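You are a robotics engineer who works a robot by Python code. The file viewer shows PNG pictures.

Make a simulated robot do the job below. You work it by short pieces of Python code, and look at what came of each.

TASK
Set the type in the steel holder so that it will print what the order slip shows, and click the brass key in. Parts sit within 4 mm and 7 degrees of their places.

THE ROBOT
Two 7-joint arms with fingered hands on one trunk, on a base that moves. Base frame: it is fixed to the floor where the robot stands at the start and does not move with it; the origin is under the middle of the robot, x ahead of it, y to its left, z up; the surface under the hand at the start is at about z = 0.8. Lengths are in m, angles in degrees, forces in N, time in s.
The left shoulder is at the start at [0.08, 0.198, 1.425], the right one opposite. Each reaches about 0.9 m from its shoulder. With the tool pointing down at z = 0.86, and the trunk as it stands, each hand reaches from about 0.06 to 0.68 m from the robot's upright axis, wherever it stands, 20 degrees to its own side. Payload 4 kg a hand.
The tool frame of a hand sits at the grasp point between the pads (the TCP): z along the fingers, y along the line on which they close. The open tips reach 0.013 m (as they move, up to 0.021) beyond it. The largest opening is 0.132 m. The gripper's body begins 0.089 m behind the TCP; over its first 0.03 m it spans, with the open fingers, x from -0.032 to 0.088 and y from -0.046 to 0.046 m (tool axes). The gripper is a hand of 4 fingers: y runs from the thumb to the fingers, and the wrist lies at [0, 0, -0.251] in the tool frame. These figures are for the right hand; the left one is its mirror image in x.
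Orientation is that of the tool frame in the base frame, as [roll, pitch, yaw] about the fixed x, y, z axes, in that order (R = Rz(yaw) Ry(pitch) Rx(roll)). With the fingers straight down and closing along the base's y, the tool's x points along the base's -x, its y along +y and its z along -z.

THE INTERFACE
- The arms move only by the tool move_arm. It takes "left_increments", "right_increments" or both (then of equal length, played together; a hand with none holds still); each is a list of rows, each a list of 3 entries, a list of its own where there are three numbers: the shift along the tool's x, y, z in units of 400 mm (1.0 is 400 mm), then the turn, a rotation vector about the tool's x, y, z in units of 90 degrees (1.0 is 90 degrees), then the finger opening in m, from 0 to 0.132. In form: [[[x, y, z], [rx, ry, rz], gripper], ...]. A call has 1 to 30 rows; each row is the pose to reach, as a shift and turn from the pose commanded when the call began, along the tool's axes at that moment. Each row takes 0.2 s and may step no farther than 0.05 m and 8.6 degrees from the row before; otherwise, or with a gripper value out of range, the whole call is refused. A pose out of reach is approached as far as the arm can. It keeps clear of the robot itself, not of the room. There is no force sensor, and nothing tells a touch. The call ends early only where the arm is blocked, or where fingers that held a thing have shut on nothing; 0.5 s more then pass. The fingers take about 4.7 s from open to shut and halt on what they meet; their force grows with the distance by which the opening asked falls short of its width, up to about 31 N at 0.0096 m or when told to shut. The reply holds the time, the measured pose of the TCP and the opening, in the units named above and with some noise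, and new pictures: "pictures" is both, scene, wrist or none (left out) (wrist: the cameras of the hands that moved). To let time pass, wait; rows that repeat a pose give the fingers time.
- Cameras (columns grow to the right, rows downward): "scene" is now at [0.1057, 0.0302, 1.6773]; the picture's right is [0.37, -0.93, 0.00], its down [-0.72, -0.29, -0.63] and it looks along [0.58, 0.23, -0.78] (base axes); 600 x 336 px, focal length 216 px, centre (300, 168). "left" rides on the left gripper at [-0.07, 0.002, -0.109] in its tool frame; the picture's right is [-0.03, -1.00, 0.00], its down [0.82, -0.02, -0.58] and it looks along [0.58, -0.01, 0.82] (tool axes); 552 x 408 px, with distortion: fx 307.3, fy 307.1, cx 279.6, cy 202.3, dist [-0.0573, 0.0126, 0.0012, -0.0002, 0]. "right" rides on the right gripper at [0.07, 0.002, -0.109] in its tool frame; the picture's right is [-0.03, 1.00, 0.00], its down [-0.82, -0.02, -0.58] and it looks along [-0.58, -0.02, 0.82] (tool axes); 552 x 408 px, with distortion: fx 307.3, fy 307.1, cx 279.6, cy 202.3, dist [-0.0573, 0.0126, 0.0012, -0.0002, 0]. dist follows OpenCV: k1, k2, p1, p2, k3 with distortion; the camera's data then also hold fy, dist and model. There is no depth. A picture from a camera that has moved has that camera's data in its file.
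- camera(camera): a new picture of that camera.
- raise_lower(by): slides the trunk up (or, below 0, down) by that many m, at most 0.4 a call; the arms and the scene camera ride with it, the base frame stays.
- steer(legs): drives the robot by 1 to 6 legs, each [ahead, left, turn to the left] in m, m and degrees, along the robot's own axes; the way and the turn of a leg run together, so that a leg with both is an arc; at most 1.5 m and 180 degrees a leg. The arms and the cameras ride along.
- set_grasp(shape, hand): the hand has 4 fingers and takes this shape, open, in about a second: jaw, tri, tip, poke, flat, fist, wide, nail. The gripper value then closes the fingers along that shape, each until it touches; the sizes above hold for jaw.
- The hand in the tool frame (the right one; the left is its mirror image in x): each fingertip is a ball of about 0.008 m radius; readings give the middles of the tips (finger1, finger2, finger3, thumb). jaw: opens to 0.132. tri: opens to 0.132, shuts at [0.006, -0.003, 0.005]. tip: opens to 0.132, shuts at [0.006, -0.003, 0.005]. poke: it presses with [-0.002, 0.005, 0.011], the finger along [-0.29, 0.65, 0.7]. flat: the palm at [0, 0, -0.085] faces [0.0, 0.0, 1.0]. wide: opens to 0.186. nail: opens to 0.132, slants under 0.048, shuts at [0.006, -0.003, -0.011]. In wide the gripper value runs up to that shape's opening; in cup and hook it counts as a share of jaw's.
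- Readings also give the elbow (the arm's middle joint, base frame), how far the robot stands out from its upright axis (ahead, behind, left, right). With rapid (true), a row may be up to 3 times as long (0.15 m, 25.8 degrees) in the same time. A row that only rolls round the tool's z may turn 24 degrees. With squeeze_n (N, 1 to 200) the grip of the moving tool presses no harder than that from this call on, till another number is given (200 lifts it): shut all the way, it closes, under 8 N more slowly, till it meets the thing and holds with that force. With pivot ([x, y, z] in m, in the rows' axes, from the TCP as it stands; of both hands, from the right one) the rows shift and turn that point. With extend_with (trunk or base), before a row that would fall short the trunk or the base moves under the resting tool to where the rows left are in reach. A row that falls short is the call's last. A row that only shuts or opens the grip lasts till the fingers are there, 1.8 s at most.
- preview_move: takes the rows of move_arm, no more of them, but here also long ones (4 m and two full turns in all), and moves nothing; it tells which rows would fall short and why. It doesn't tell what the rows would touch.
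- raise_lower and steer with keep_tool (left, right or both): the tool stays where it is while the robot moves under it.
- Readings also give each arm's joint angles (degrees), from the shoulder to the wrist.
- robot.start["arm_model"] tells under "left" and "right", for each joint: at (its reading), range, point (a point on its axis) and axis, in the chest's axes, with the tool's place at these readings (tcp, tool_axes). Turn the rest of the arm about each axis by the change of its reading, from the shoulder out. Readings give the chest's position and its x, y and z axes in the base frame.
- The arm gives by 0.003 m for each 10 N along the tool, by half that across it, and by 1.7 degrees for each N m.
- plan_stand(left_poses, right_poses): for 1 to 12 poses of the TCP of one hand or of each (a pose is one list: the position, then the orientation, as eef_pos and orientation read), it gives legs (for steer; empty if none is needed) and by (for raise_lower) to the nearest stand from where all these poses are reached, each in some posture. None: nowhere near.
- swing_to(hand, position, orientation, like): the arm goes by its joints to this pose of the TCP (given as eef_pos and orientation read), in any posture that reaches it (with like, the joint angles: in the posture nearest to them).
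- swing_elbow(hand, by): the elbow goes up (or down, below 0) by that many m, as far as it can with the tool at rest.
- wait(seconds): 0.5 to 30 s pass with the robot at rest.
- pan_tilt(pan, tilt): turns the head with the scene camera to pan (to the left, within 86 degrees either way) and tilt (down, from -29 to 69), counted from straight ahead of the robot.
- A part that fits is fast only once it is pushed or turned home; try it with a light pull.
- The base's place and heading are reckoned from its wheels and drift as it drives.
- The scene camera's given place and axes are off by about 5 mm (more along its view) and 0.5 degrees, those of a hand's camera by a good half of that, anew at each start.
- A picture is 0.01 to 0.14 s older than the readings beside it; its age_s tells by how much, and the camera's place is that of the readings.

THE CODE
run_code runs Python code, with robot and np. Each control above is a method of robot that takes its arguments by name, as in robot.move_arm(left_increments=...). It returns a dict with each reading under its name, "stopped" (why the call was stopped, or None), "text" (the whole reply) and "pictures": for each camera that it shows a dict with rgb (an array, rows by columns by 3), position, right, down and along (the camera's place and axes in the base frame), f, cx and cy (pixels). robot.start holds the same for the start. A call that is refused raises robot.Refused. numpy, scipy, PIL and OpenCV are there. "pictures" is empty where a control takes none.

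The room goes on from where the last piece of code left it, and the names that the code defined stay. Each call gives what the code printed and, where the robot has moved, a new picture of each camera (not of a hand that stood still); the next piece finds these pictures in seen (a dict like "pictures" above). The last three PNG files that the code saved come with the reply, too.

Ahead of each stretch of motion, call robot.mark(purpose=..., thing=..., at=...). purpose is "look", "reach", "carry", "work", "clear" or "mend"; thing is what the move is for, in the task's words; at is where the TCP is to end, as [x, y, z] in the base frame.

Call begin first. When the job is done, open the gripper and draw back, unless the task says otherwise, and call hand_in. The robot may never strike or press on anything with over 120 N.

Request:
begin()

```text
The code runs in /workdir/runs/start0.
t: 0.0
left_eef_pos: [0.2475, 0.2001, 1.0092]
left_orientation: [-179.9, 0.0, 180.0]
left_finger_gap: 0.1319
left_shape: jaw
left_fingertips: [[-0.0176, 0.0742, 0.0049], [0.0179, 0.0746, 0.0053], [0.018, -0.0743, 0.0049], [-0.0189, -0.0748, 0.0048]]
left_joint angles: [0.7, -62.8, 57.1, 118.3, 120.2, 147.6, -150.5]
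left_elbow: [-0.0495, 0.194, 1.1756]
right_eef_pos: [0.6351, 0.0152, 1.1394]
right_orientation: [180.0, -0.1, -180.0]
right_finger_gap: 0.1318
right_shape: jaw
right_fingertips: [[0.0174, 0.0739, 0.0053], [-0.0182, 0.0735, 0.0046], [-0.0179, -0.0737, 0.0048], [0.0179, -0.074, 0.0051]]
right_joint angles: [-21.0, 67.3, -17.5, 68.3, 105.6, 164.1, 36.6]
right_elbow: [0.3641, -0.0865, 1.2787]
trunk travel left (down, up): [-0.834, 0.006]
robot x, y, heading: [-0.0004, -0.0007, -0.1]
stands out: [0.697, 0.275, 0.284, 0.284]
chest position: [0.0032, 0.0011, 1.4256]
chest axes: [[1.0, 0.0, -0.0019], [0.0, 1.0, -0.0007], [0.0019, 0.0007, 1.0]]
head pan, tilt: [21.8, 51.2]
at 0 s; pictures: scene, right, left
```

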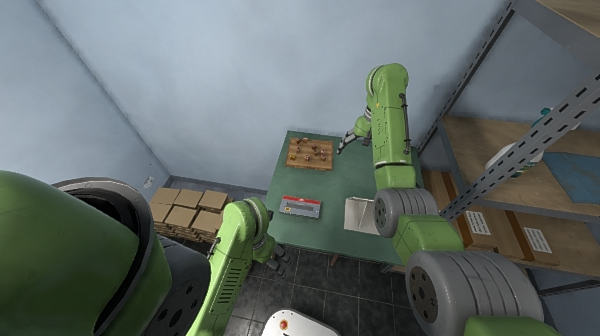

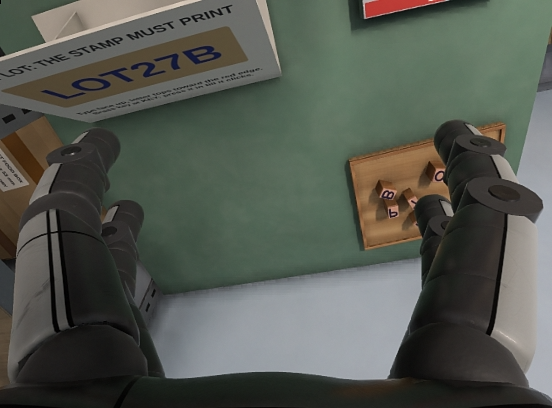

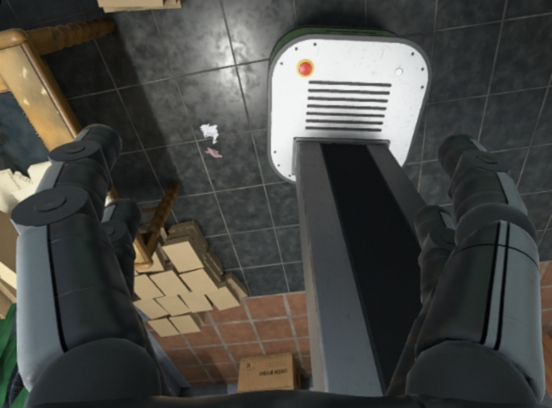

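```python
from PIL import Image
import cv2, json
S=robot.start
print(S.keys())
for k,p in S['pictures'].items():
    print(k,{a:(b if a!='rgb' else b.shape) for a,b in p.items()})
print(S['arm_model'])
def crop(p,box,s,name):
    im=Image.fromarray(p['rgb'] if isinstance(p,dict) else p).crop(box)
    im=im.resize((int(im.width*s),int(im.height*s)),Image.BICUBIC); im.save(name)
crop(S['pictures']['scene'],(250,110,430,270),6,'a.png')
crop(S['pictures']['right'],(0,0,300,140),4,'b.png')
crop(S['pictures']['right'],(330,100,530,270),5,'c.png')
```

```text
dict_keys(['stopped', 'text', 't', 'left_eef_pos', 'left_orientation', 'left_finger_gap', 'left_shape', 'left_fingertips', 'left_joint angles', 'left_elbow', 'right_eef_pos', 'right_orientation', 'right_finger_gap', 'right_shape', 'right_fingertips', 'right_joint angles', 'right_elbow', 'trunk travel left (down, up)', 'robot x, y, heading', 'stands out', 'chest position', 'chest axes', 'head pan, tilt', 'pictures', 'arm_model'])
scene {'position': array([0.1057, 0.0302, 1.6773]), 'right': array([ 0.3713, -0.9285,  0.    ]), 'down': array([-0.7247, -0.2898, -0.6251]), 'along': array([ 0.5804,  0.2322, -0.7805]), 'f': 216.3, 'cx': 300.0, 'cy': 168.0, 'age_s': 0.024, 'rgb': (336, 600, 3)}
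right {'position': array([0.5659, 0.0176, 1.2477]), 'right': array([2.560e-02, 9.997e-01, 5.000e-04]), 'down': array([ 0.8166, -0.0212,  0.5769]), 'along': array([ 0.5767, -0.0144, -0.8168]), 'f': 307.3, 'cx': 279.6, 'cy': 202.3, 'fy': 307.1, 'dist': array([-0.0573,  0.0126,  0.0012, -0.0002,  0.    ]), 'model': 'radial', 'age_s': 0.036, 'rgb': (408, 552, 3)}
left {'position': array([0.3162, 0.2013, 1.1198]), 'right': array([ 2.590e-02, -9.997e-01,  1.000e-04]), 'down': array([-0.816 , -0.0211,  0.5776]), 'along': array([-0.5775, -0.015 , -0.8162]), 'f': 307.3, 'cx': 279.6, 'cy': 202.3, 'fy': 307.1, 'dist': array([-0.0573,  0.0126,  0.0012, -0.0002,  0.    ]), 'model': 'radial', 'age_s': 0.023, 'rgb': (408, 552, 3)}
{'left': {'at': [0.73, -62.76, 57.07, 118.26, 120.2, 147.55, -150.53], 'range': [[-107.0, 107.0], [-66.0, 124.0], [-26.0, 95.0], [2.0, 147.0], [-164.0, 164.0], [-164.0, 164.0], [-172.0, 172.0]], 'point': [[0.0771, 0.1964, 0.1005], [0.0773, 0.1965, 0.0004], [-0.0718, 0.1946, -0.0767], [-0.0523, 0.195, -0.2474], [0.0517, 0.1963, -0.243], [0.2431, 0.1987, -0.163], [0.2433, 0.1988, -0.233]], 'axis': [[-0.0019, -0.0007, 1.0], [0.0128, -0.9999, -0.0007], [0.0128, -0.9999, -0.0007], [0.0128, -0.9999, -0.0007], [-0.9226, -0.0116, -0.3856], [-0.7556, 0.4256, 0.498], [-0.0032, -0.0005, 1.0]], 'slides': [False, False, False, False, False, False, False], 'tcp': [0.2439, 0.1989, -0.4143], 'tool_axes': [[-1.0, -0.0002, -0.0032], [-0.0002, 1.0, 0.0005], [0.0032, 0.0005, -1.0]]}, 'right': {'at': [-20.98, 67.28, -17.47, 68.33, 105.58, 164.1, 36.58], 'range': [[-107.0, 107.0], [-66.0, 124.0], [-26.0, 95.0], [2.0, 147.0], [-164.0, 164.0], [-164.0, 164.0], [-172.0, 172.0]], 'point': [[0.0771, -0.1986, 0.1002], [0.0773, -0.1986, 0.0001], [0.2221, -0.143, -0.0644], [0.3637, -0.0887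, -0.145], [0.46, -0.0518, -0.1305], [0.6306, 0.0136, -0.0322], [0.6308, 0.0137, -0.1022]], 'axis': [[0.0019, 0.0007, -1.0], [0.3581, -0.9337, 0.0], [0.3581, -0.9337, 0.0], [0.3581, -0.9337, 0.0], [0.8224, 0.3154, 0.4734], [0.6967, 0.5164, -0.4979], [0.0027, 0.0008, -1.0]], 'slides': [False, False, False, False, False, False, False], 'tcp': [0.6313, 0.0138, -0.2836], 'tool_axes': [[-1.0, 0.0001, -0.0027], [0.0001, 1.0, 0.0008], [0.0027, 0.0008, -1.0]]}}
at 0 s; pictures: a.png, b.png, c.png
```

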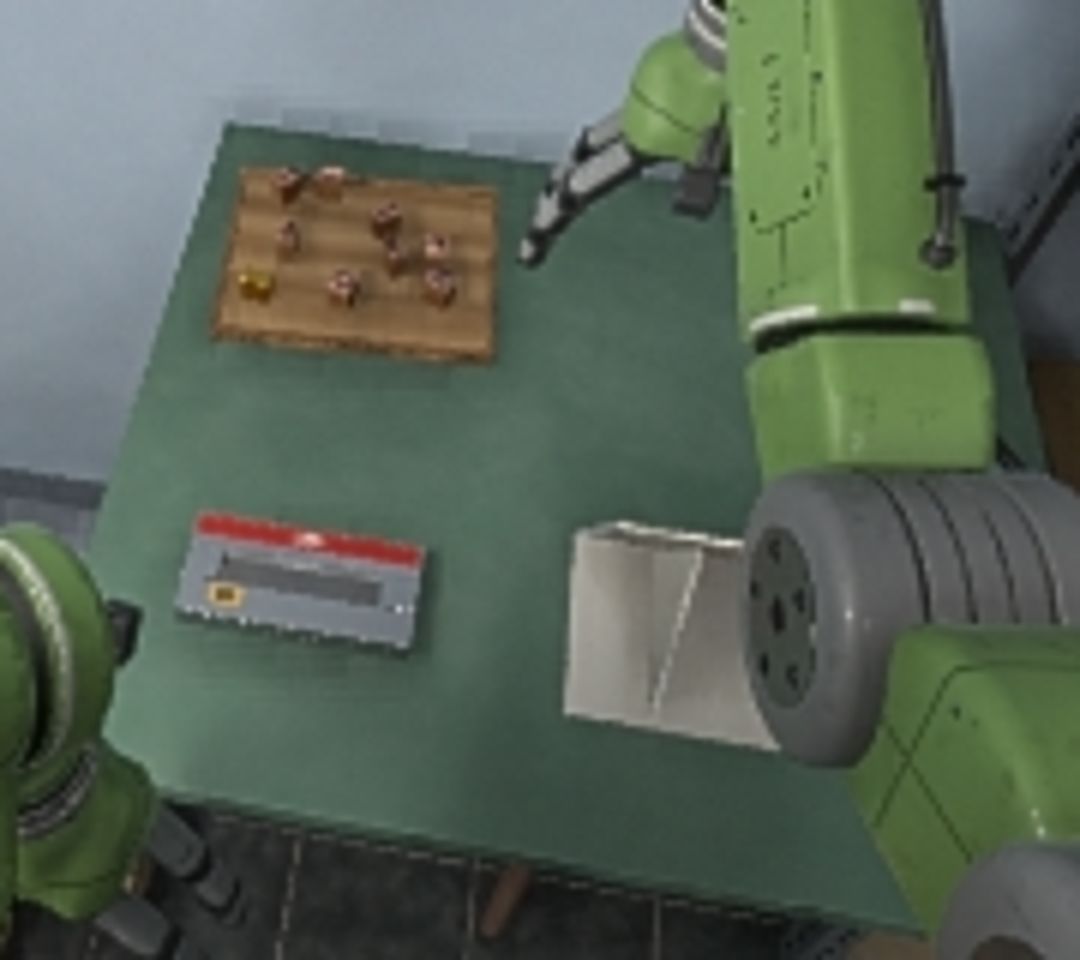

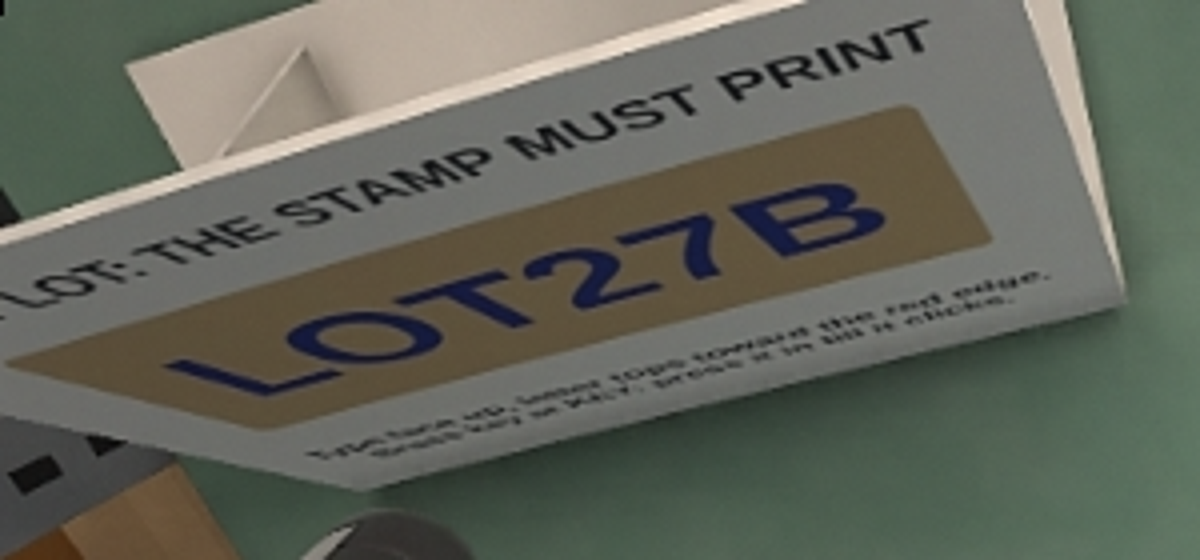

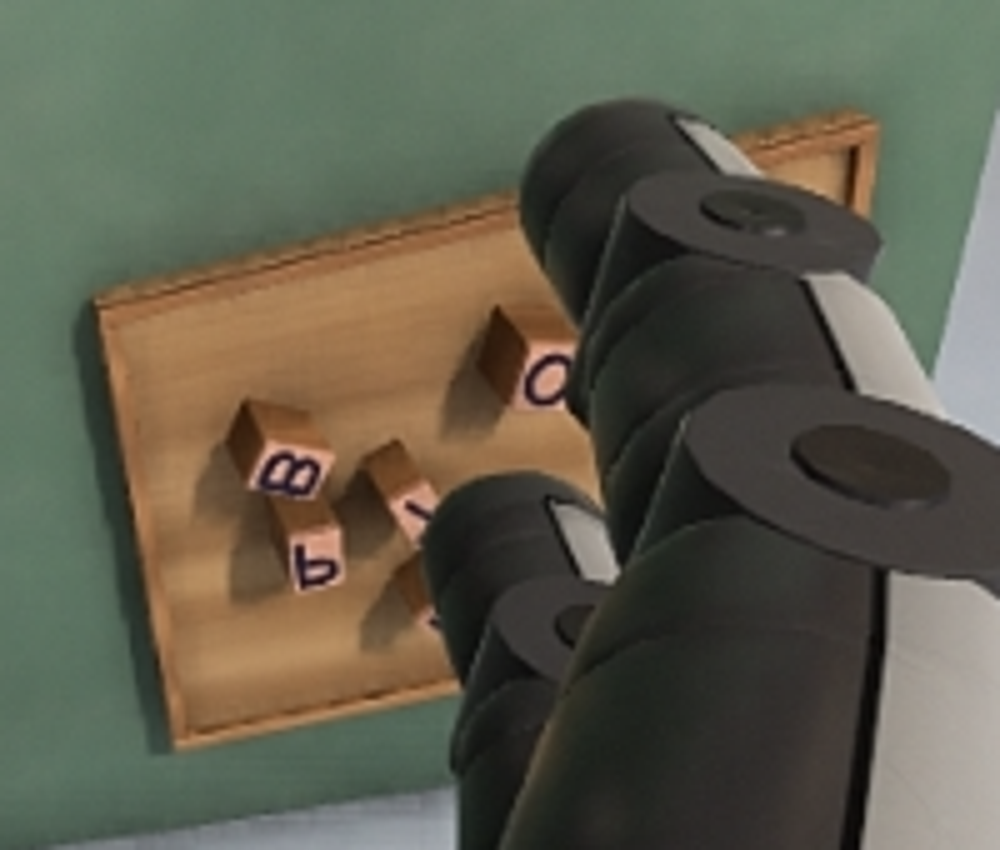

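```python
from scipy.spatial.transform import Rotation as Rot
def ray(p,u,v):
    if 'dist' in p:
        K=np.array([[p['f'],0,p['cx']],[0,p['fy'],p['cy']],[0,0,1]])
        x,y=cv2.undistortPoints(np.array([[[u,v]]],float),K,np.array(p['dist']))[0,0]
    else:
        x,y=(u-p['cx'])/p['f'],(v-p['cy'])/p['f']
    d=p['along']+x*p['right']+y*p['down']
    return d/np.linalg.norm(d)
def onz(p,u,v,z):
    d=ray(p,u,v); return p['position']+d*(z-p['position'][2])/d[2]
def proj(p,X):
    X=np.atleast_2d(X)-p['position']
    x=X@p['right']/(X@p['along']); y=X@p['down']/(X@p['along'])
    if 'dist' in p:
        k1,k2,p1,p2,k3=p['dist']; r2=x*x+y*y; g=1+k1*r2+k2*r2**2
        x,y=x*g+2*p1*x*y+p2*(r2+2*x*x), y*g+p1*(r2+2*y*y)+2*p2*x*y
    return np.stack([p['cx']+p['f']*x,p['cy']+p.get('fy',p['f'])*y],-1)
def tri(obs):
    A=np.zeros((3,3));b=np.zeros(3)
    for p,u,v in obs:
        d=ray(p,u,v);M=np.eye(3)-np.outer(d,d);A+=M;b+=M@p['position']
    X=np.linalg.solve(A,b)
    return X,[np.round(proj(p,X)[0]-[u,v],1) for p,u,v in obs]
def snap(cam,n=6):
    rs=[robot.camera(camera=cam) for i in range(n)]
    ps=[r['pictures'][cam] for r in rs]
    p=dict(ps[-1])
    p['f32']=np.mean([q['rgb'].astype(np.float32) for q in ps],0)
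    p['rgb']=np.clip(p['f32']+.5,0,255).astype(np.uint8)
    for k in['position','right','down','along']: p[k]=np.mean([q[k] for q in ps],0)
    p['rs']=rs
    return p
np.set_printoptions(precision=4,suppress=True)
sc0=snap('scene'); r0=snap('right')
print(sc0['rs'][-1]['text'])
print([q['pictures']['right']['position'] for q in r0['rs']])
g=(255*(sc0['f32']/255)**0.6).astype(np.uint8)
crop(g,(220,200,440,336),5,'a.png')
crop(sc0,(0,0,600,336),2.5,'b.png')
# tray corners
for a,b in [((332.3,170),(349,160)),((333,141.3),(365,250)),((285.5,165.5),(505,123.5))]:
    print(tri([(sc0,*a),(r0,*b)]))
for uv in [(288,131),(264,208),(278,243),(404,264),(415,146)]:
    print(uv,onz(sc0,*uv,0.8))
```

```text
taken
[array([0.5659, 0.0176, 1.2477]), array([0.5659, 0.0176, 1.2477]), array([0.5659, 0.0176, 1.2477]), array([0.5659, 0.0176, 1.2477]), array([0.5659, 0.0176, 1.2477]), array([0.5659, 0.0176, 1.2477])]
(array([0.7987, 0.1271, 0.8076]), [array([0.5, 0.6]), array([2.2, 1.3])])
(array([1.0426, 0.1928, 0.7656]), [array([-0.1,  0.6]), array([0.4, 1.6])])
(array([0.743 , 0.3662, 0.7998]), [array([0.1, 0.5]), array([1.1, 1.3])])
(288, 131) [0.9963 0.4643 0.8   ]
(264, 208) [0.4822 0.3564 0.8   ]
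(278, 243) [0.362  0.2292 0.8   ]
(404, 264) [ 0.4683 -0.2541  0.8   ]
(415, 146) [ 1.1477 -0.2537  0.8   ]
at 0 s; pictures: a.png, b.png
```

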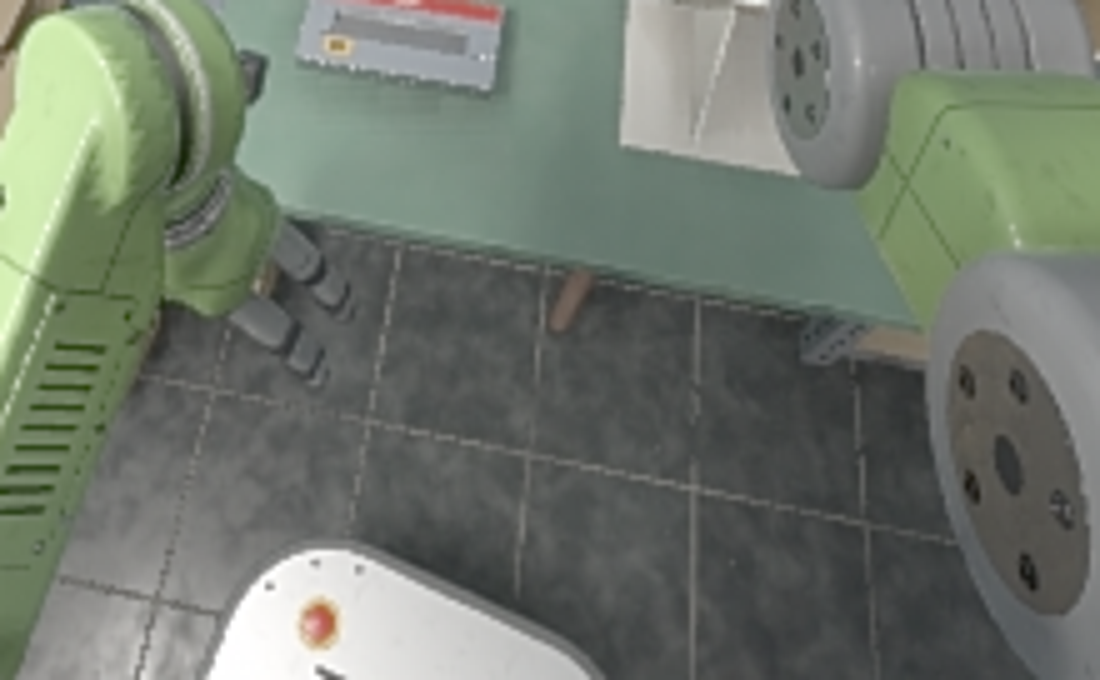

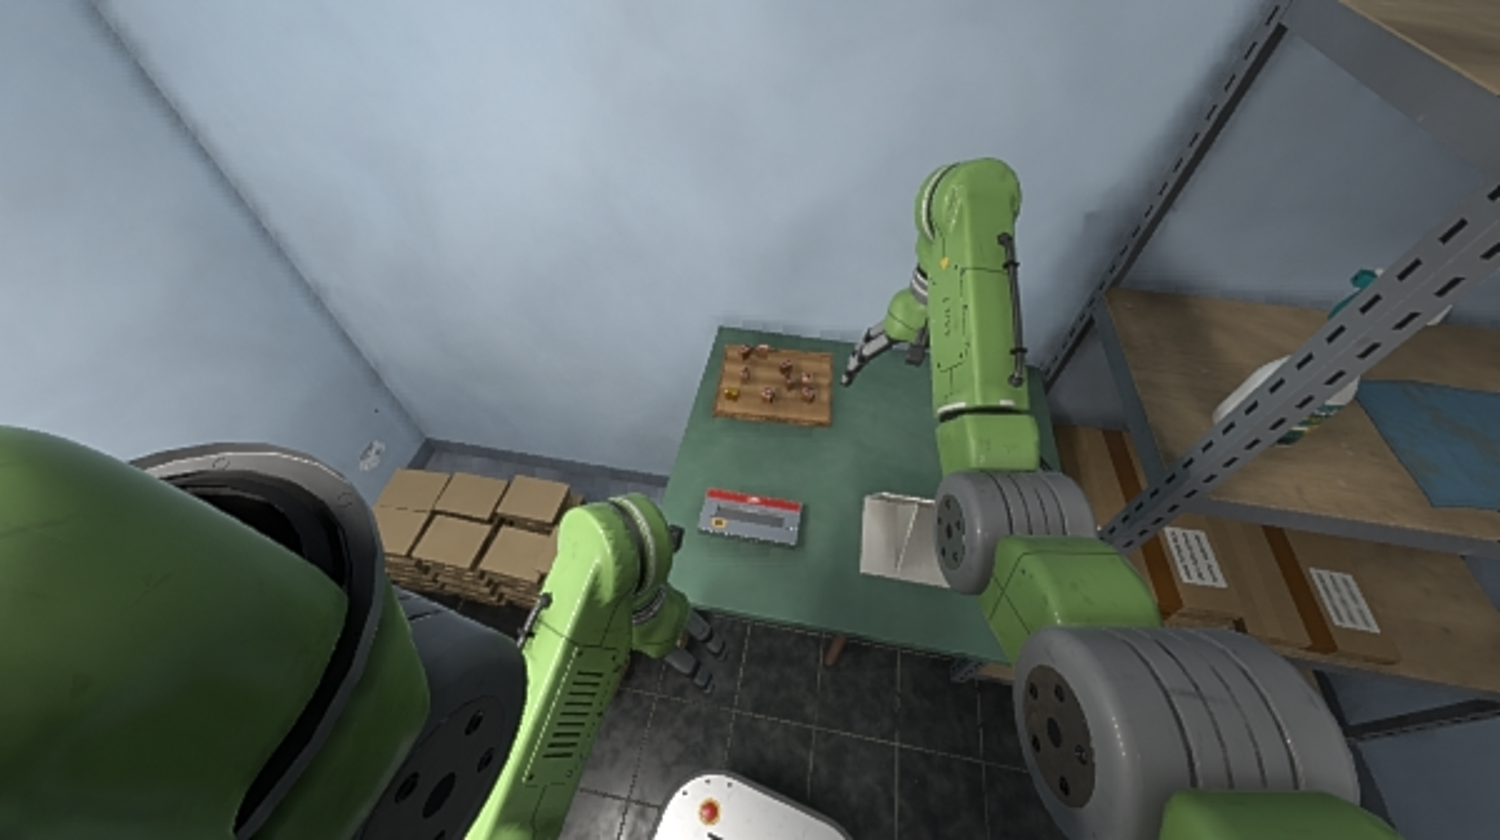

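```python
crop(g,(235,225,355,295),10,'a.png')
for uv in [(332,266),(337,254),(273,257),(381,271),(350,336),(284,309),(262,336)]:
    print(uv,onz(sc0,*uv,0.0),onz(sc0,*uv,0.22))
for uv in [(227,194),(222,215),(215,233),(160,188)]:
    print('boxes',uv,onz(sc0,*uv,0.0),onz(sc0,*uv,0.25))
for uv in [(283,195.5),(321,201),(318.5,218),(279.3,212)]:
    print('holder',onz(sc0,*uv,0.82))
for uv in [(298.3,140),(305,139.5),(314.5,146),(298,149),(322.5,150.5),(316,152.5),(323,157),(307,157.5),(292.5,157.5)]:
    print('pc',onz(sc0,*uv,0.83))
P=[[0.93,0.38,0.83,180,0,100],[0.93,0.38,0.9,180,0,-80],[0.83,0.17,0.83,180,0,180],[0.55,0.15,0.83,180,0,102],[0.53,0.26,0.83,180,0,102],[0.53,0.26,0.9,180,0,-78]]
print(robot.plan_stand(right_poses=P)['text'])
print(robot.plan_stand(left_poses=P)['text'])
```

```text
(332, 266) [ 0.5898 -0.0273  0.    ] [ 0.5263 -0.0198  0.22  ]
(337, 254) [ 0.6856 -0.038   0.    ] [ 0.6095 -0.0291  0.22  ]
(273, 257) [0.4869 0.4001 0.    ] [0.4369 0.3516 0.22  ]
(381, 271) [ 0.6881 -0.3642  0.    ] [ 0.6117 -0.3124  0.22  ]
(350, 336) [ 0.2426 -0.2447  0.    ] [ 0.2247 -0.2087  0.22  ]
(284, 309) [0.2194 0.1883 0.    ] [0.2045 0.1676 0.22  ]
(262, 336) [0.0425 0.2557 0.    ] [0.0508 0.2262 0.22  ]
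boxes (227, 194) [0.827  1.0314 0.    ] [0.7195 0.8822 0.25  ]
boxes (222, 215) [0.6348 0.9529 0.    ] [0.5559 0.8153 0.25  ]
boxes (215, 233) [0.4811 0.9136 0.    ] [0.4251 0.7819 0.25  ]
boxes (160, 188) [0.6521 1.6436 0.    ] [0.5706 1.4031 0.25  ]
holder [0.5634 0.2977 0.82  ]
holder [0.6009 0.126  0.82  ]
holder [0.5178 0.1097 0.82  ]
holder [0.4811 0.2778 0.82  ]
pc [0.9187 0.3657 0.83  ]
pc [0.9364 0.3323 0.83  ]
pc [0.9082 0.2659 0.83  ]
pc [0.8538 0.3411 0.83  ]
pc [0.8923 0.2148 0.83  ]
pc [0.8656 0.2424 0.83  ]
pc [0.8489 0.1979 0.83  ]
pc [0.8146 0.2744 0.83  ]
pc [0.7865 0.3447 0.83  ]
legs: [[0.3, 0.075, 0.0], [0.0, 0.0, 60.0]]
by: -0.1
legs: [[0.3, 0.075, 0.0]]
by: -0.1
at 0 s; pictures: scene, a.png
```

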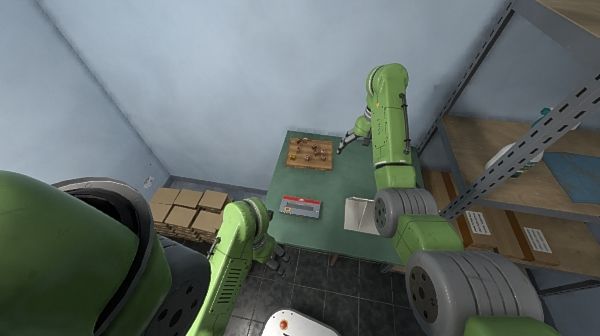

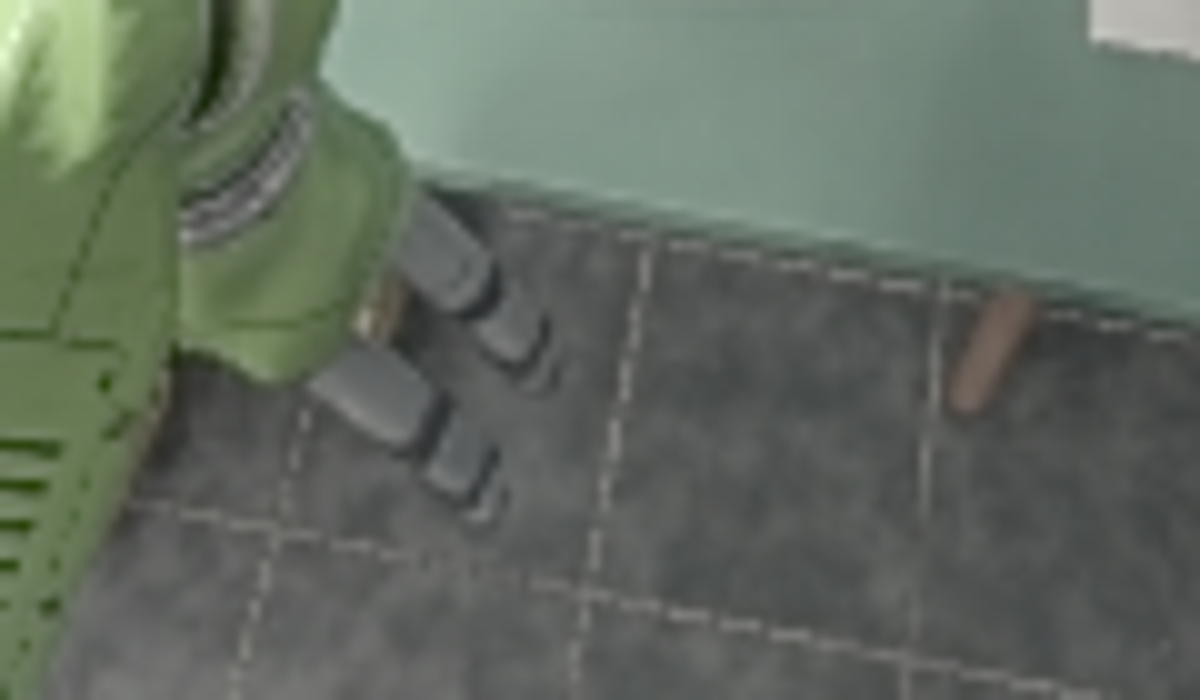

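```python
l0=S['pictures']['left']
for uv in [(350,27),(300,28),(275,42),(268,80),(272,160),(400,32),(428,48),(433,85),(410,155)]:
    print(uv,onz(l0,*uv,0.2)[:2],onz(l0,*uv,0.1)[:2])
from scipy.optimize import least_squares
AM=S['arm_model']['right']
def fk(q,full=False):
    R=np.eye(3);t=np.zeros(3);pts=[]
    for i in range(7):
        a=np.array(AM['axis'][i]);a/=np.linalg.norm(a);p=np.array(AM['point'][i])
        pts.append(R@p+t)
        Ri=Rot.from_rotvec(a*np.radians(q[i]-AM['at'][i])).as_matrix()
        t=R@(p-Ri@p)+t;R=R@Ri
    o=(R@np.array(AM['tcp'])+t, R@np.array(AM['tool_axes']).T)
    return o+(np.array(pts),) if full else o
def Rd(yaw): return Rot.from_euler('xyz',[180,0,yaw],degrees=True).as_matrix()
lo,hi=np.array(AM['range']).T
def ik(p,R,q0):
    def f(q):
        a,b=fk(q); return np.r_[(a-p)*1000,Rot.from_matrix(b@R.T).as_rotvec()*200,(q-q0)*0.003]
    s=least_squares(f,np.clip(q0,lo+.5,hi-.5),bounds=(lo,hi)); return s.x,np.linalg.norm(s.fun[:6])
for zt in [-0.54,-0.49,-0.44,-0.39,-0.34]:
    row=[]
    for r in [0.12,0.16,0.2,0.24,0.56,0.58,0.6,0.62]:
        q0=np.array([0,-50,57,110,110,140,30.]) if r<.3 else np.array([0,60,0,30,100,110,30.])
        q,e=ik(np.array([0.077+r,-0.1986,zt]),Rd(180),q0); row.append((r,round(e,1)))
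        if r in(0.2,0.58): print('   ',zt,r,q.round(0))
    print(zt,row)
```

```text
(350, 27) [0.2407 0.0124] [ 0.2325 -0.0082]
(300, 28) [0.2338 0.1449] [0.2248 0.1388]
(275, 42) [0.1978 0.2106] [0.1849 0.2116]
(268, 80) [0.0968 0.229 ] [0.073 0.232]
(272, 160) [-0.1618  0.2143] [-0.2138  0.2157]
(400, 32) [ 0.2345 -0.1242] [ 0.2256 -0.1596]
(428, 48) [ 0.1986 -0.2117] [ 0.1859 -0.2566]
(433, 85) [ 0.1    -0.2554] [ 0.0765 -0.305 ]
(410, 155) [-0.1293 -0.2463] [-0.1777 -0.295 ]
    -0.54 0.2 [  0. -46.  38. 105. 139. 119.  49.]
    -0.54 0.58 [  0.  63. -12.  19. 156.  83.  66.]
-0.54 [(0.12, np.float64(0.0)), (0.16, np.float64(0.0)), (0.2, np.float64(0.0)), (0.24, np.float64(0.0)), (0.56, np.float64(0.0)), (0.58, np.float64(0.4)), (0.6, np.float64(12.4)), (0.62, np.float64(24.5))]
    -0.49 0.2 [  0. -48.  43. 110. 131. 133.  41.]
    -0.49 0.58 [  0.  49.  -2.  42. 145. 108.  55.]
-0.49 [(0.12, np.float64(0.0)), (0.16, np.float64(0.0)), (0.2, np.float64(0.0)), (0.24, np.float64(0.0)), (0.56, np.float64(0.0)), (0.58, np.float64(0.0)), (0.6, np.float64(0.0)), (0.62, np.float64(11.1))]
    -0.44 0.2 [  0. -53.  53. 112. 121. 146.  31.]
    -0.44 0.58 [  0.  46.   3.  49. 138. 122.  48.]
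-0.44 [(0.12, np.float64(0.0)), (0.16, np.float64(0.0)), (0.2, np.float64(0.0)), (0.24, np.float64(0.0)), (0.56, np.float64(0.0)), (0.58, np.float64(0.0)), (0.6, np.float64(0.0)), (0.62, np.float64(0.5))]
    -0.39 0.2 [  0. -63.  71. 108. 113. 156.  23.]
    -0.39 0.58 [  0.  45.   9.  52. 130. 134.  40.]
-0.39 [(0.12, np.float64(0.0)), (0.16, np.float64(0.0)), (0.2, np.float64(0.0)), (0.24, np.float64(0.0)), (0.56, np.float64(0.0)), (0.58, np.float64(0.0)), (0.6, np.float64(0.0)), (0.62, np.float64(0.0))]
    -0.34 0.2 [  0. -66.  75. 112. 106. 164.  16.]
    -0.34 0.58 [  0.  44.  17.  50. 122. 145.  32.]
-0.34 [(0.12, np.float64(21.4)), (0.16, np.float64(22.1)), (0.2, np.float64(16.4)), (0.24, np.float64(1.7)), (0.56, np.float64(0.0)), (0.58, np.float64(0.0)), (0.6, np.float64(0.0)), (0.62, np.float64(0.0))]
at 0 s; pictures: none, as the robot has not moved
```

```python
th=np.radians(55); d=np.array([0.255,0.055])
c,s=np.cos(-th/2),np.sin(-th/2)
leg=np.array([c*d[0]-s*d[1],s*d[0]+c*d[1]])/(np.sin(th/2)/(th/2))
print(leg)
robot.mark(purpose="reach",thing="type in the tray",at=[0.61,0.58,1.04])
r=robot.steer(legs=[[float(leg[0]),float(leg[1]),55]])
print(r['text'])
```

```text
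[ 0.2615 -0.0717]
t: 3.4
left_eef_pos: [0.2327, 0.3737, 1.0093]
left_orientation: [-180.0, 0.0, -124.9]
left_finger_gap: 0.1319
left_shape: jaw
left_fingertips: [[-0.0176, 0.0742, 0.0049], [0.0179, 0.0746, 0.0053], [0.018, -0.0743, 0.0049], [-0.0189, -0.0748, 0.0048]]
left_joint angles: [0.8, -62.8, 57.2, 118.1, 120.2, 147.7, -150.7]
left_elbow: [0.0631, 0.1256, 1.1763]
right_eef_pos: [0.6063, 0.5862, 1.139]
right_orientation: [-179.9, -0.2, -124.9]
right_finger_gap: 0.1318
right_shape: jaw
right_fingertips: [[0.0174, 0.0739, 0.0053], [-0.0182, 0.0735, 0.0046], [-0.0179, -0.0737, 0.0048], [0.0179, -0.074, 0.0051]]
right_joint angles: [-21.0, 67.4, -17.5, 68.2, 105.6, 164.0, 36.7]
right_elbow: [0.5342, 0.3051, 1.2792]
trunk travel left (down, up): [-0.834, 0.006]
robot x, y, heading: [0.2545, 0.0576, 55.0]
stands out: [0.698, 0.275, 0.284, 0.284]
chest position: [0.2553, 0.0587, 1.4253]
chest axes: [[0.5728, 0.8197, -0.0026], [-0.8197, 0.5728, -0.0008], [0.0008, 0.0025, 1.0]]
head pan, tilt: [21.8, 51.2]
at 3 s; pictures: scene, right, left
```

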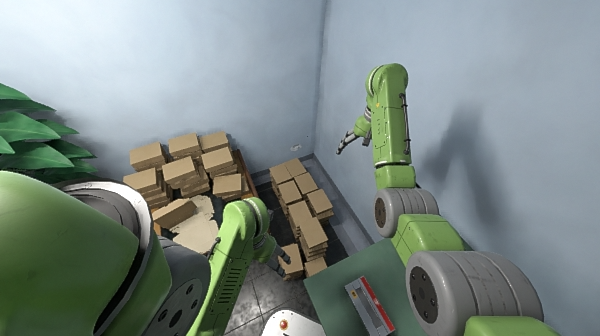

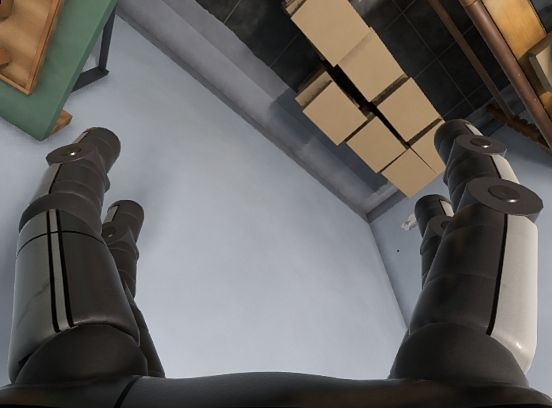

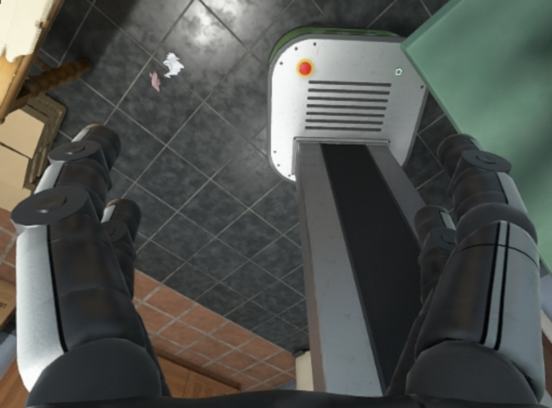

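```python
sc1=snap('scene')
r=robot.raise_lower(by=-0.10)
r=robot.set_grasp(shape='tip',hand='right')
robot.mark(purpose="look",thing="steel holder and tray",at=[0.61,0.58,1.04])
r=robot.pan_tilt(pan=-25,tilt=56)
print(r['text'])
sc2=snap('scene'); 
crop(sc2,(180,70,460,290),4.5,'a.png')
last=r
```

```text
t: 7.6
left_eef_pos: [0.2318, 0.3735, 0.9089]
left_orientation: [-180.0, 0.0, -124.9]
left_finger_gap: 0.1319
left_shape: jaw
left_fingertips: [[-0.0176, 0.0742, 0.0049], [0.0179, 0.0746, 0.0053], [0.018, -0.0743, 0.0049], [-0.0189, -0.0748, 0.0048]]
left_joint angles: [0.7, -62.5, 57.0, 118.1, 120.0, 147.8, -150.7]
left_elbow: [0.0668, 0.1255, 1.0775]
right_eef_pos: [0.6063, 0.5844, 1.0395]
right_orientation: [-179.9, -0.2, -125.0]
right_finger_gap: 0.1318
right_shape: tip
right_fingertips: [[0.0174, 0.0739, 0.0053], [-0.0182, 0.0735, 0.0046], [-0.0179, -0.0737, 0.0048], [0.0179, -0.074, 0.0051]]
right_joint angles: [-21.0, 67.0, -16.8, 67.9, 105.5, 164.1, 36.5]
right_elbow: [0.5376, 0.3056, 1.1784]
trunk travel left (down, up): [-0.734, 0.106]
robot x, y, heading: [0.2545, 0.0576, 55.0]
stands out: [0.697, 0.275, 0.283, 0.284]
chest position: [0.2554, 0.0579, 1.3253]
chest axes: [[0.5728, 0.8197, -0.0019], [-0.8197, 0.5728, -0.0007], [0.0005, 0.002, 1.0]]
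head pan, tilt: [-25.0, 55.9]
at 8 s; pictures: scene, right, left, a.png
```

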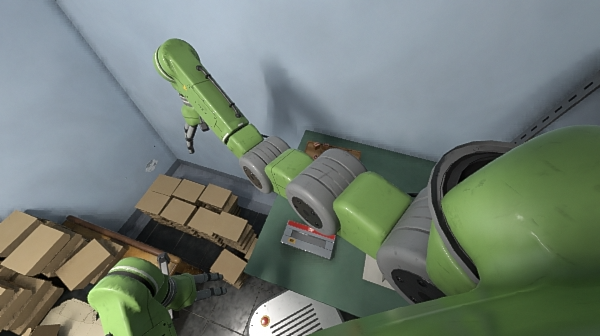

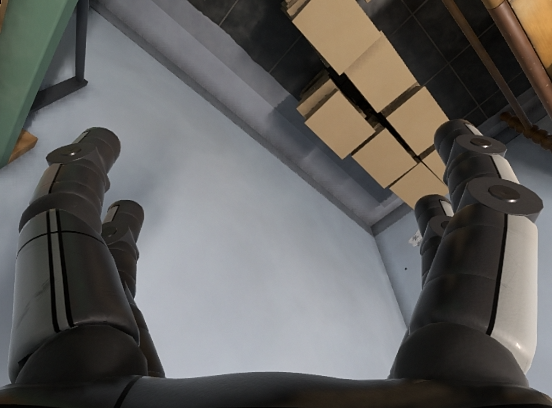

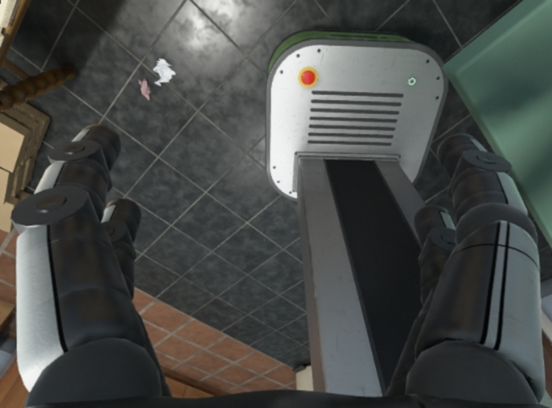

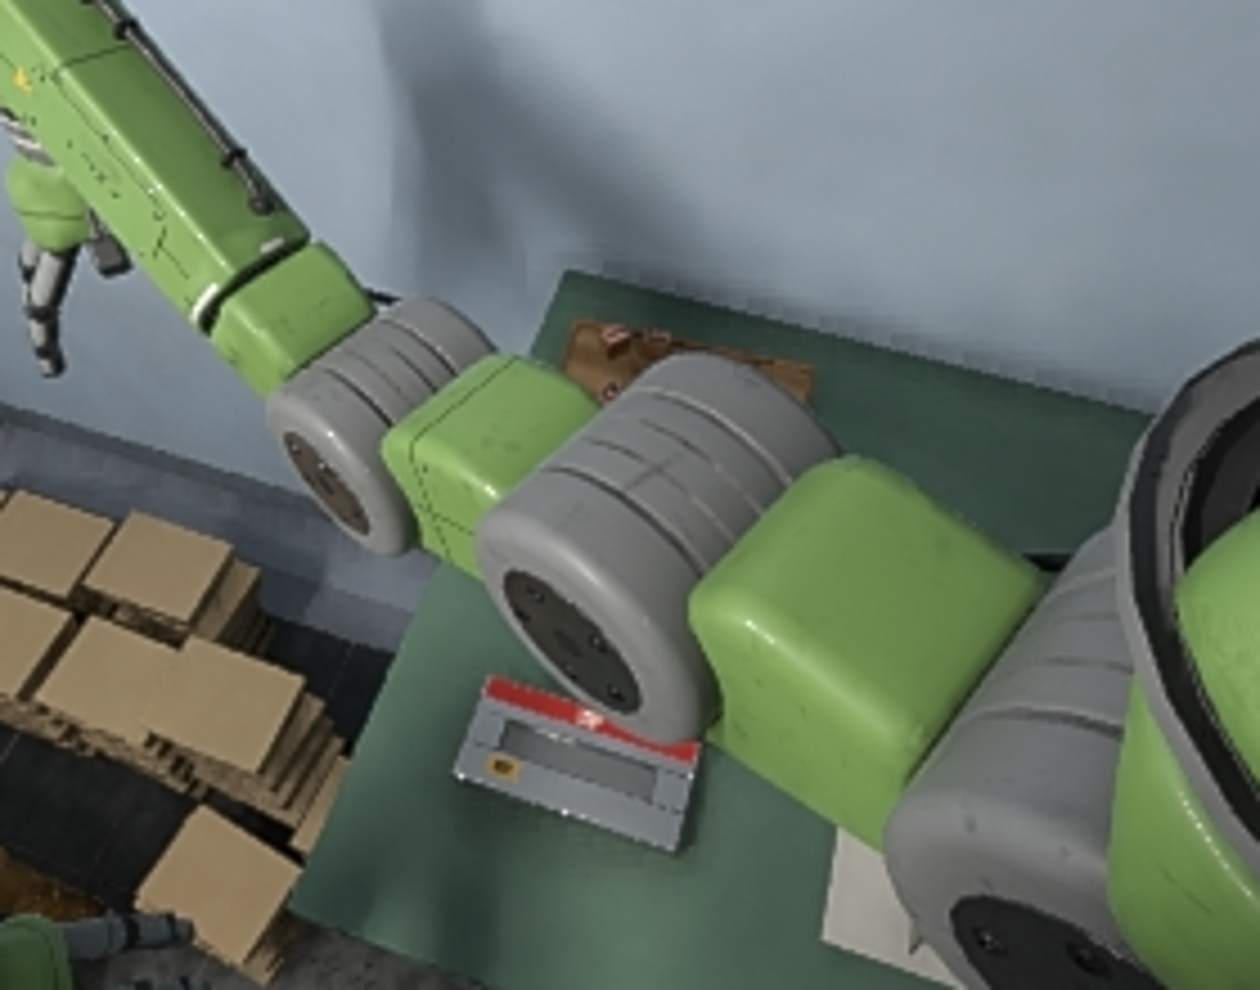

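```python
from scipy.interpolate import PchipInterpolator
def meas(r): return np.array(r['right_eef_pos']),Rot.from_euler('xyz',r['right_orientation'],degrees=True).as_matrix()
CMD={'p':meas(last)[0],'R':meas(last)[1],'g':0.132,'yaw':235.0}
LOG=[]
def rows_of(poses):
    return [[(CMD['R'].T@(p-CMD['p'])/0.4).tolist(),(Rot.from_matrix(CMD['R'].T@R).as_rotvec(degrees=True)/90).tolist(),float(g)] for p,R,g in poses]
def run(poses,yaw=None,preview=False,**kw):
    global last
    rows=rows_of(poses)
    if preview: return robot.preview_move(right_increments=rows)['text']
    r=robot.move_arm(right_increments=rows,**kw); last=r
    CMD.update(p=np.array(poses[-1][0]),R=poses[-1][1],g=poses[-1][2])
    if yaw is not None: CMD['yaw']=yaw
    p,R=meas(r)
    LOG.append((dict(CMD),r))
    print('t',r['t'],'n',len(rows),'stopped',r['stopped'],'pos',p,'err mm',((p-CMD['p'])*1000).round(1),'rot err',Rot.from_matrix(R@CMD['R'].T).as_rotvec(degrees=True).round(2),'gap',r['right_finger_gap'],'q',r['right_joint angles'],'chest',r['chest position'])
    if r['stopped'] or 'short' in r['text']: print(r['text'])
    return r
def line(p1,yaw1,g1,step=0.035,astep=7.5,nmin=2,ease=0.35):
    p0,y0,g0=CMD['p'],CMD['yaw'],CMD['g']; p1=np.array(p1,float)
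    k=1+ease*0.5
    n=max(nmin,int(np.ceil(k*max(np.linalg.norm(p1-p0)/step,abs(yaw1-y0)/astep))))
    out=[]
    for i in range(1,n+1):
        t=i/n; s=(1-ease)*t+ease*(3*t*t-2*t**3)
        out.append((p0+(p1-p0)*s,Rd(y0+(yaw1-y0)*s),g0+(g1-g0)*t))
    return out
P=line([0.785,0.265,0.955],195,0.132,step=0.045)
print(run(P,preview=True))
robot.mark(purpose="reach",thing="type in the tray",at=[0.785,0.265,0.955])
r=run(P,195)
v1=snap('right')
crop(v1,(110,80,450,320),4,'a.png')
```

```text
every row is in reach
right fingertips at the last pose, as now bent (base frame): [[0.748, 0.331, 0.95], [0.783, 0.34, 0.95], [0.821, 0.197, 0.949], [0.786, 0.188, 0.949]]
t 12.0 n 10 stopped None pos [0.7871 0.2656 0.9507] err mm [ 2.1  0.6 -4.3] rot err [ 0.99 -1.39  0.11] gap 0.1318 q [16.5, 29.5, -27.5, 118.1, 104.7, 165.0, 38.1] chest [0.2573, 0.0562, 1.3941]
at 12 s; pictures: scene, right, a.png
```

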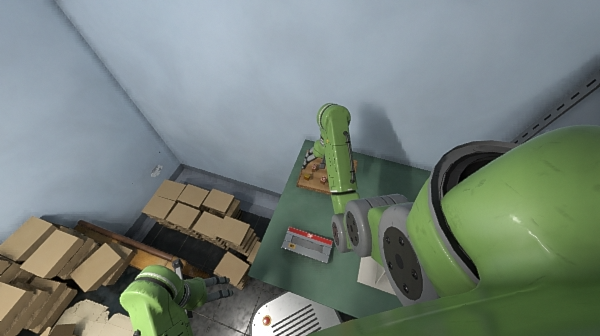

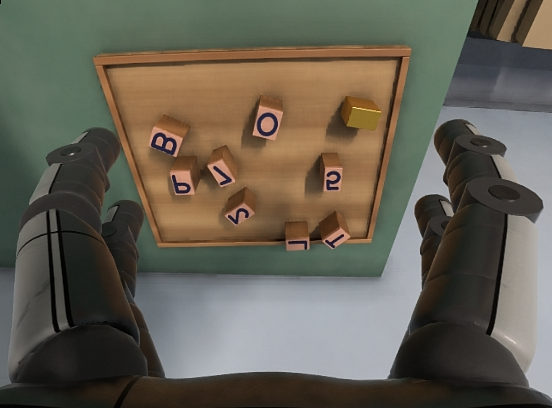

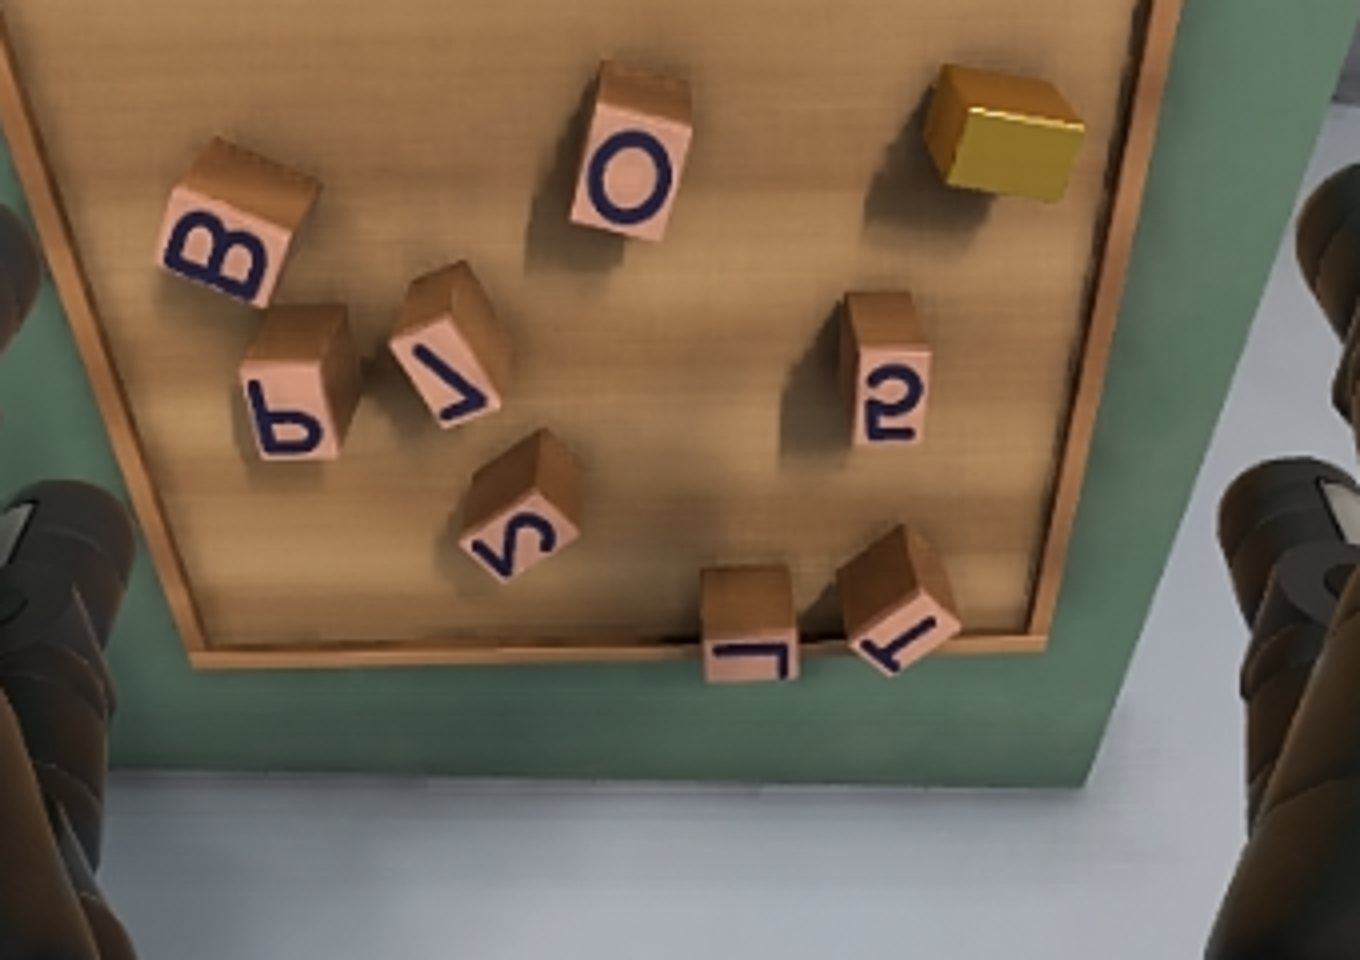

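```python
def c2p(box,s,pts): return [((x)/s+box[0]-0.5,(y)/s+box[1]-0.5) for x,y in pts]
def ortho(p,c,z,size,res,ang=0):
    # top view; picture up = direction ang, picture left = ang+90
    w,h=int(size[0]/res),int(size[1]/res)
    a=np.radians(ang);U=np.array([np.cos(a),np.sin(a),0]);V=np.array([-np.sin(a),np.cos(a),0])
    jj,ii=np.meshgrid(np.arange(w),np.arange(h))
    X=np.array([c[0],c[1],z])+((h/2-ii)*res)[...,None]*U+((w/2-jj)*res)[...,None]*V
    uv=proj(p,X.reshape(-1,3)).reshape(h,w,2).astype(np.float32)
    return cv2.remap(p['rgb'],uv[...,0],uv[...,1],cv2.INTER_CUBIC)
Image.fromarray(ortho(v1,(0.865,0.275),0.83,(0.26,0.22),0.00022,12.5)).save('a.png')
bx=(110,80,450,320)
Bv=c2p(bx,4,[(180,187),(291,233),(266,308),(156,265)])
B0=c2p((330,100),5,[(270,437),(333,455),(313,500),(251,483)])
for a,b in zip(Bv,B0): print(tri([(v1,*a),(r0,*b)]))
for a,b in [((94,57),(349,160)),((157.5,247),(365,250)),((411,48),(505,123.5))]: print(tri([(v1,*a),(r0,*b)]))
for rr in [0.16,0.2,0.25,0.3,0.35,0.4,0.45,0.5,0.55,0.58,0.6]:
    ok=[]
    for zt in np.arange(-0.60,-0.33,0.02):
        q0=np.array([0,-50+100*(rr-.2)/.4,45-45*(rr-.2)/.4,110-(rr>.45)*40,125,130,30.])
        q,e=ik(np.array([0.077+rr,-0.1986,zt]),Rd(180),q0)
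        ok.append('%4d'%q[5] if e<.3 else '   -')
    print(rr,'\t',''.join(ok))
print(np.arange(-0.60,-0.33,0.02))
```

```text
(array([0.8331, 0.1782, 0.8322]), [array([-0.,  0.]), array([ 0., -0.])])
(array([0.839 , 0.1999, 0.8327]), [array([-0.5,  1.2]), array([ 0.1, -0.6])])
(array([0.8563, 0.1961, 0.8338]), [array([-0.3,  0.8]), array([ 0. , -0.4])])
(array([0.8499, 0.1742, 0.8342]), [array([ 0.1, -0.3]), array([-0. ,  0.2])])
(array([0.7977, 0.1236, 0.806 ]), [array([ 0.2, -0.6]), array([-0.1,  0.3])])
(array([0.9927, 0.1747, 0.811 ]), [array([-0. ,  0.4]), array([-0.1, -0.2])])
(array([0.7364, 0.3565, 0.81  ]), [array([-1.1,  0.5]), array([ 0.6, -0.3])])
0.16 	  101 105 109 114 118 123 128 133 138 142 150 162   -   -
0.2 	  106 110 115 120 125 130 135 140 144 148 151 155   -   -
0.25 	  110 115 120 125 131 136 142 146 150 153 155 157 158 162
0.3 	  113 118 123 129 135 140 146 151 154 157 158 160 161   -
0.35 	  114 119 124 130 136 142 148 153 156 159 160 162 162 163
0.4 	  112 117 123 128 134 140 147 153 157 160 161 162 163 163
0.45 	  107 113 118 124 130 135 142 148 155 159 161 163 163 163
0.5 	   98 104 110 115 121 126 132 137 143 148 153 156 158 160
0.55 	    -  88  97 104 110 115 121 126 132 137 143 148 153 157
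0.58 	    -   -   -   -  97 105 111 117 123 128 133 139 144 150
0.6 	    -   -   -   -   -   - 100 108 114 120 125 131 136 141
[-0.6  -0.58 -0.56 -0.54 -0.52 -0.5  -0.48 -0.46 -0.44 -0.42 -0.4  -0.38
 -0.36 -0.34]
at 12 s; pictures: a.png
```

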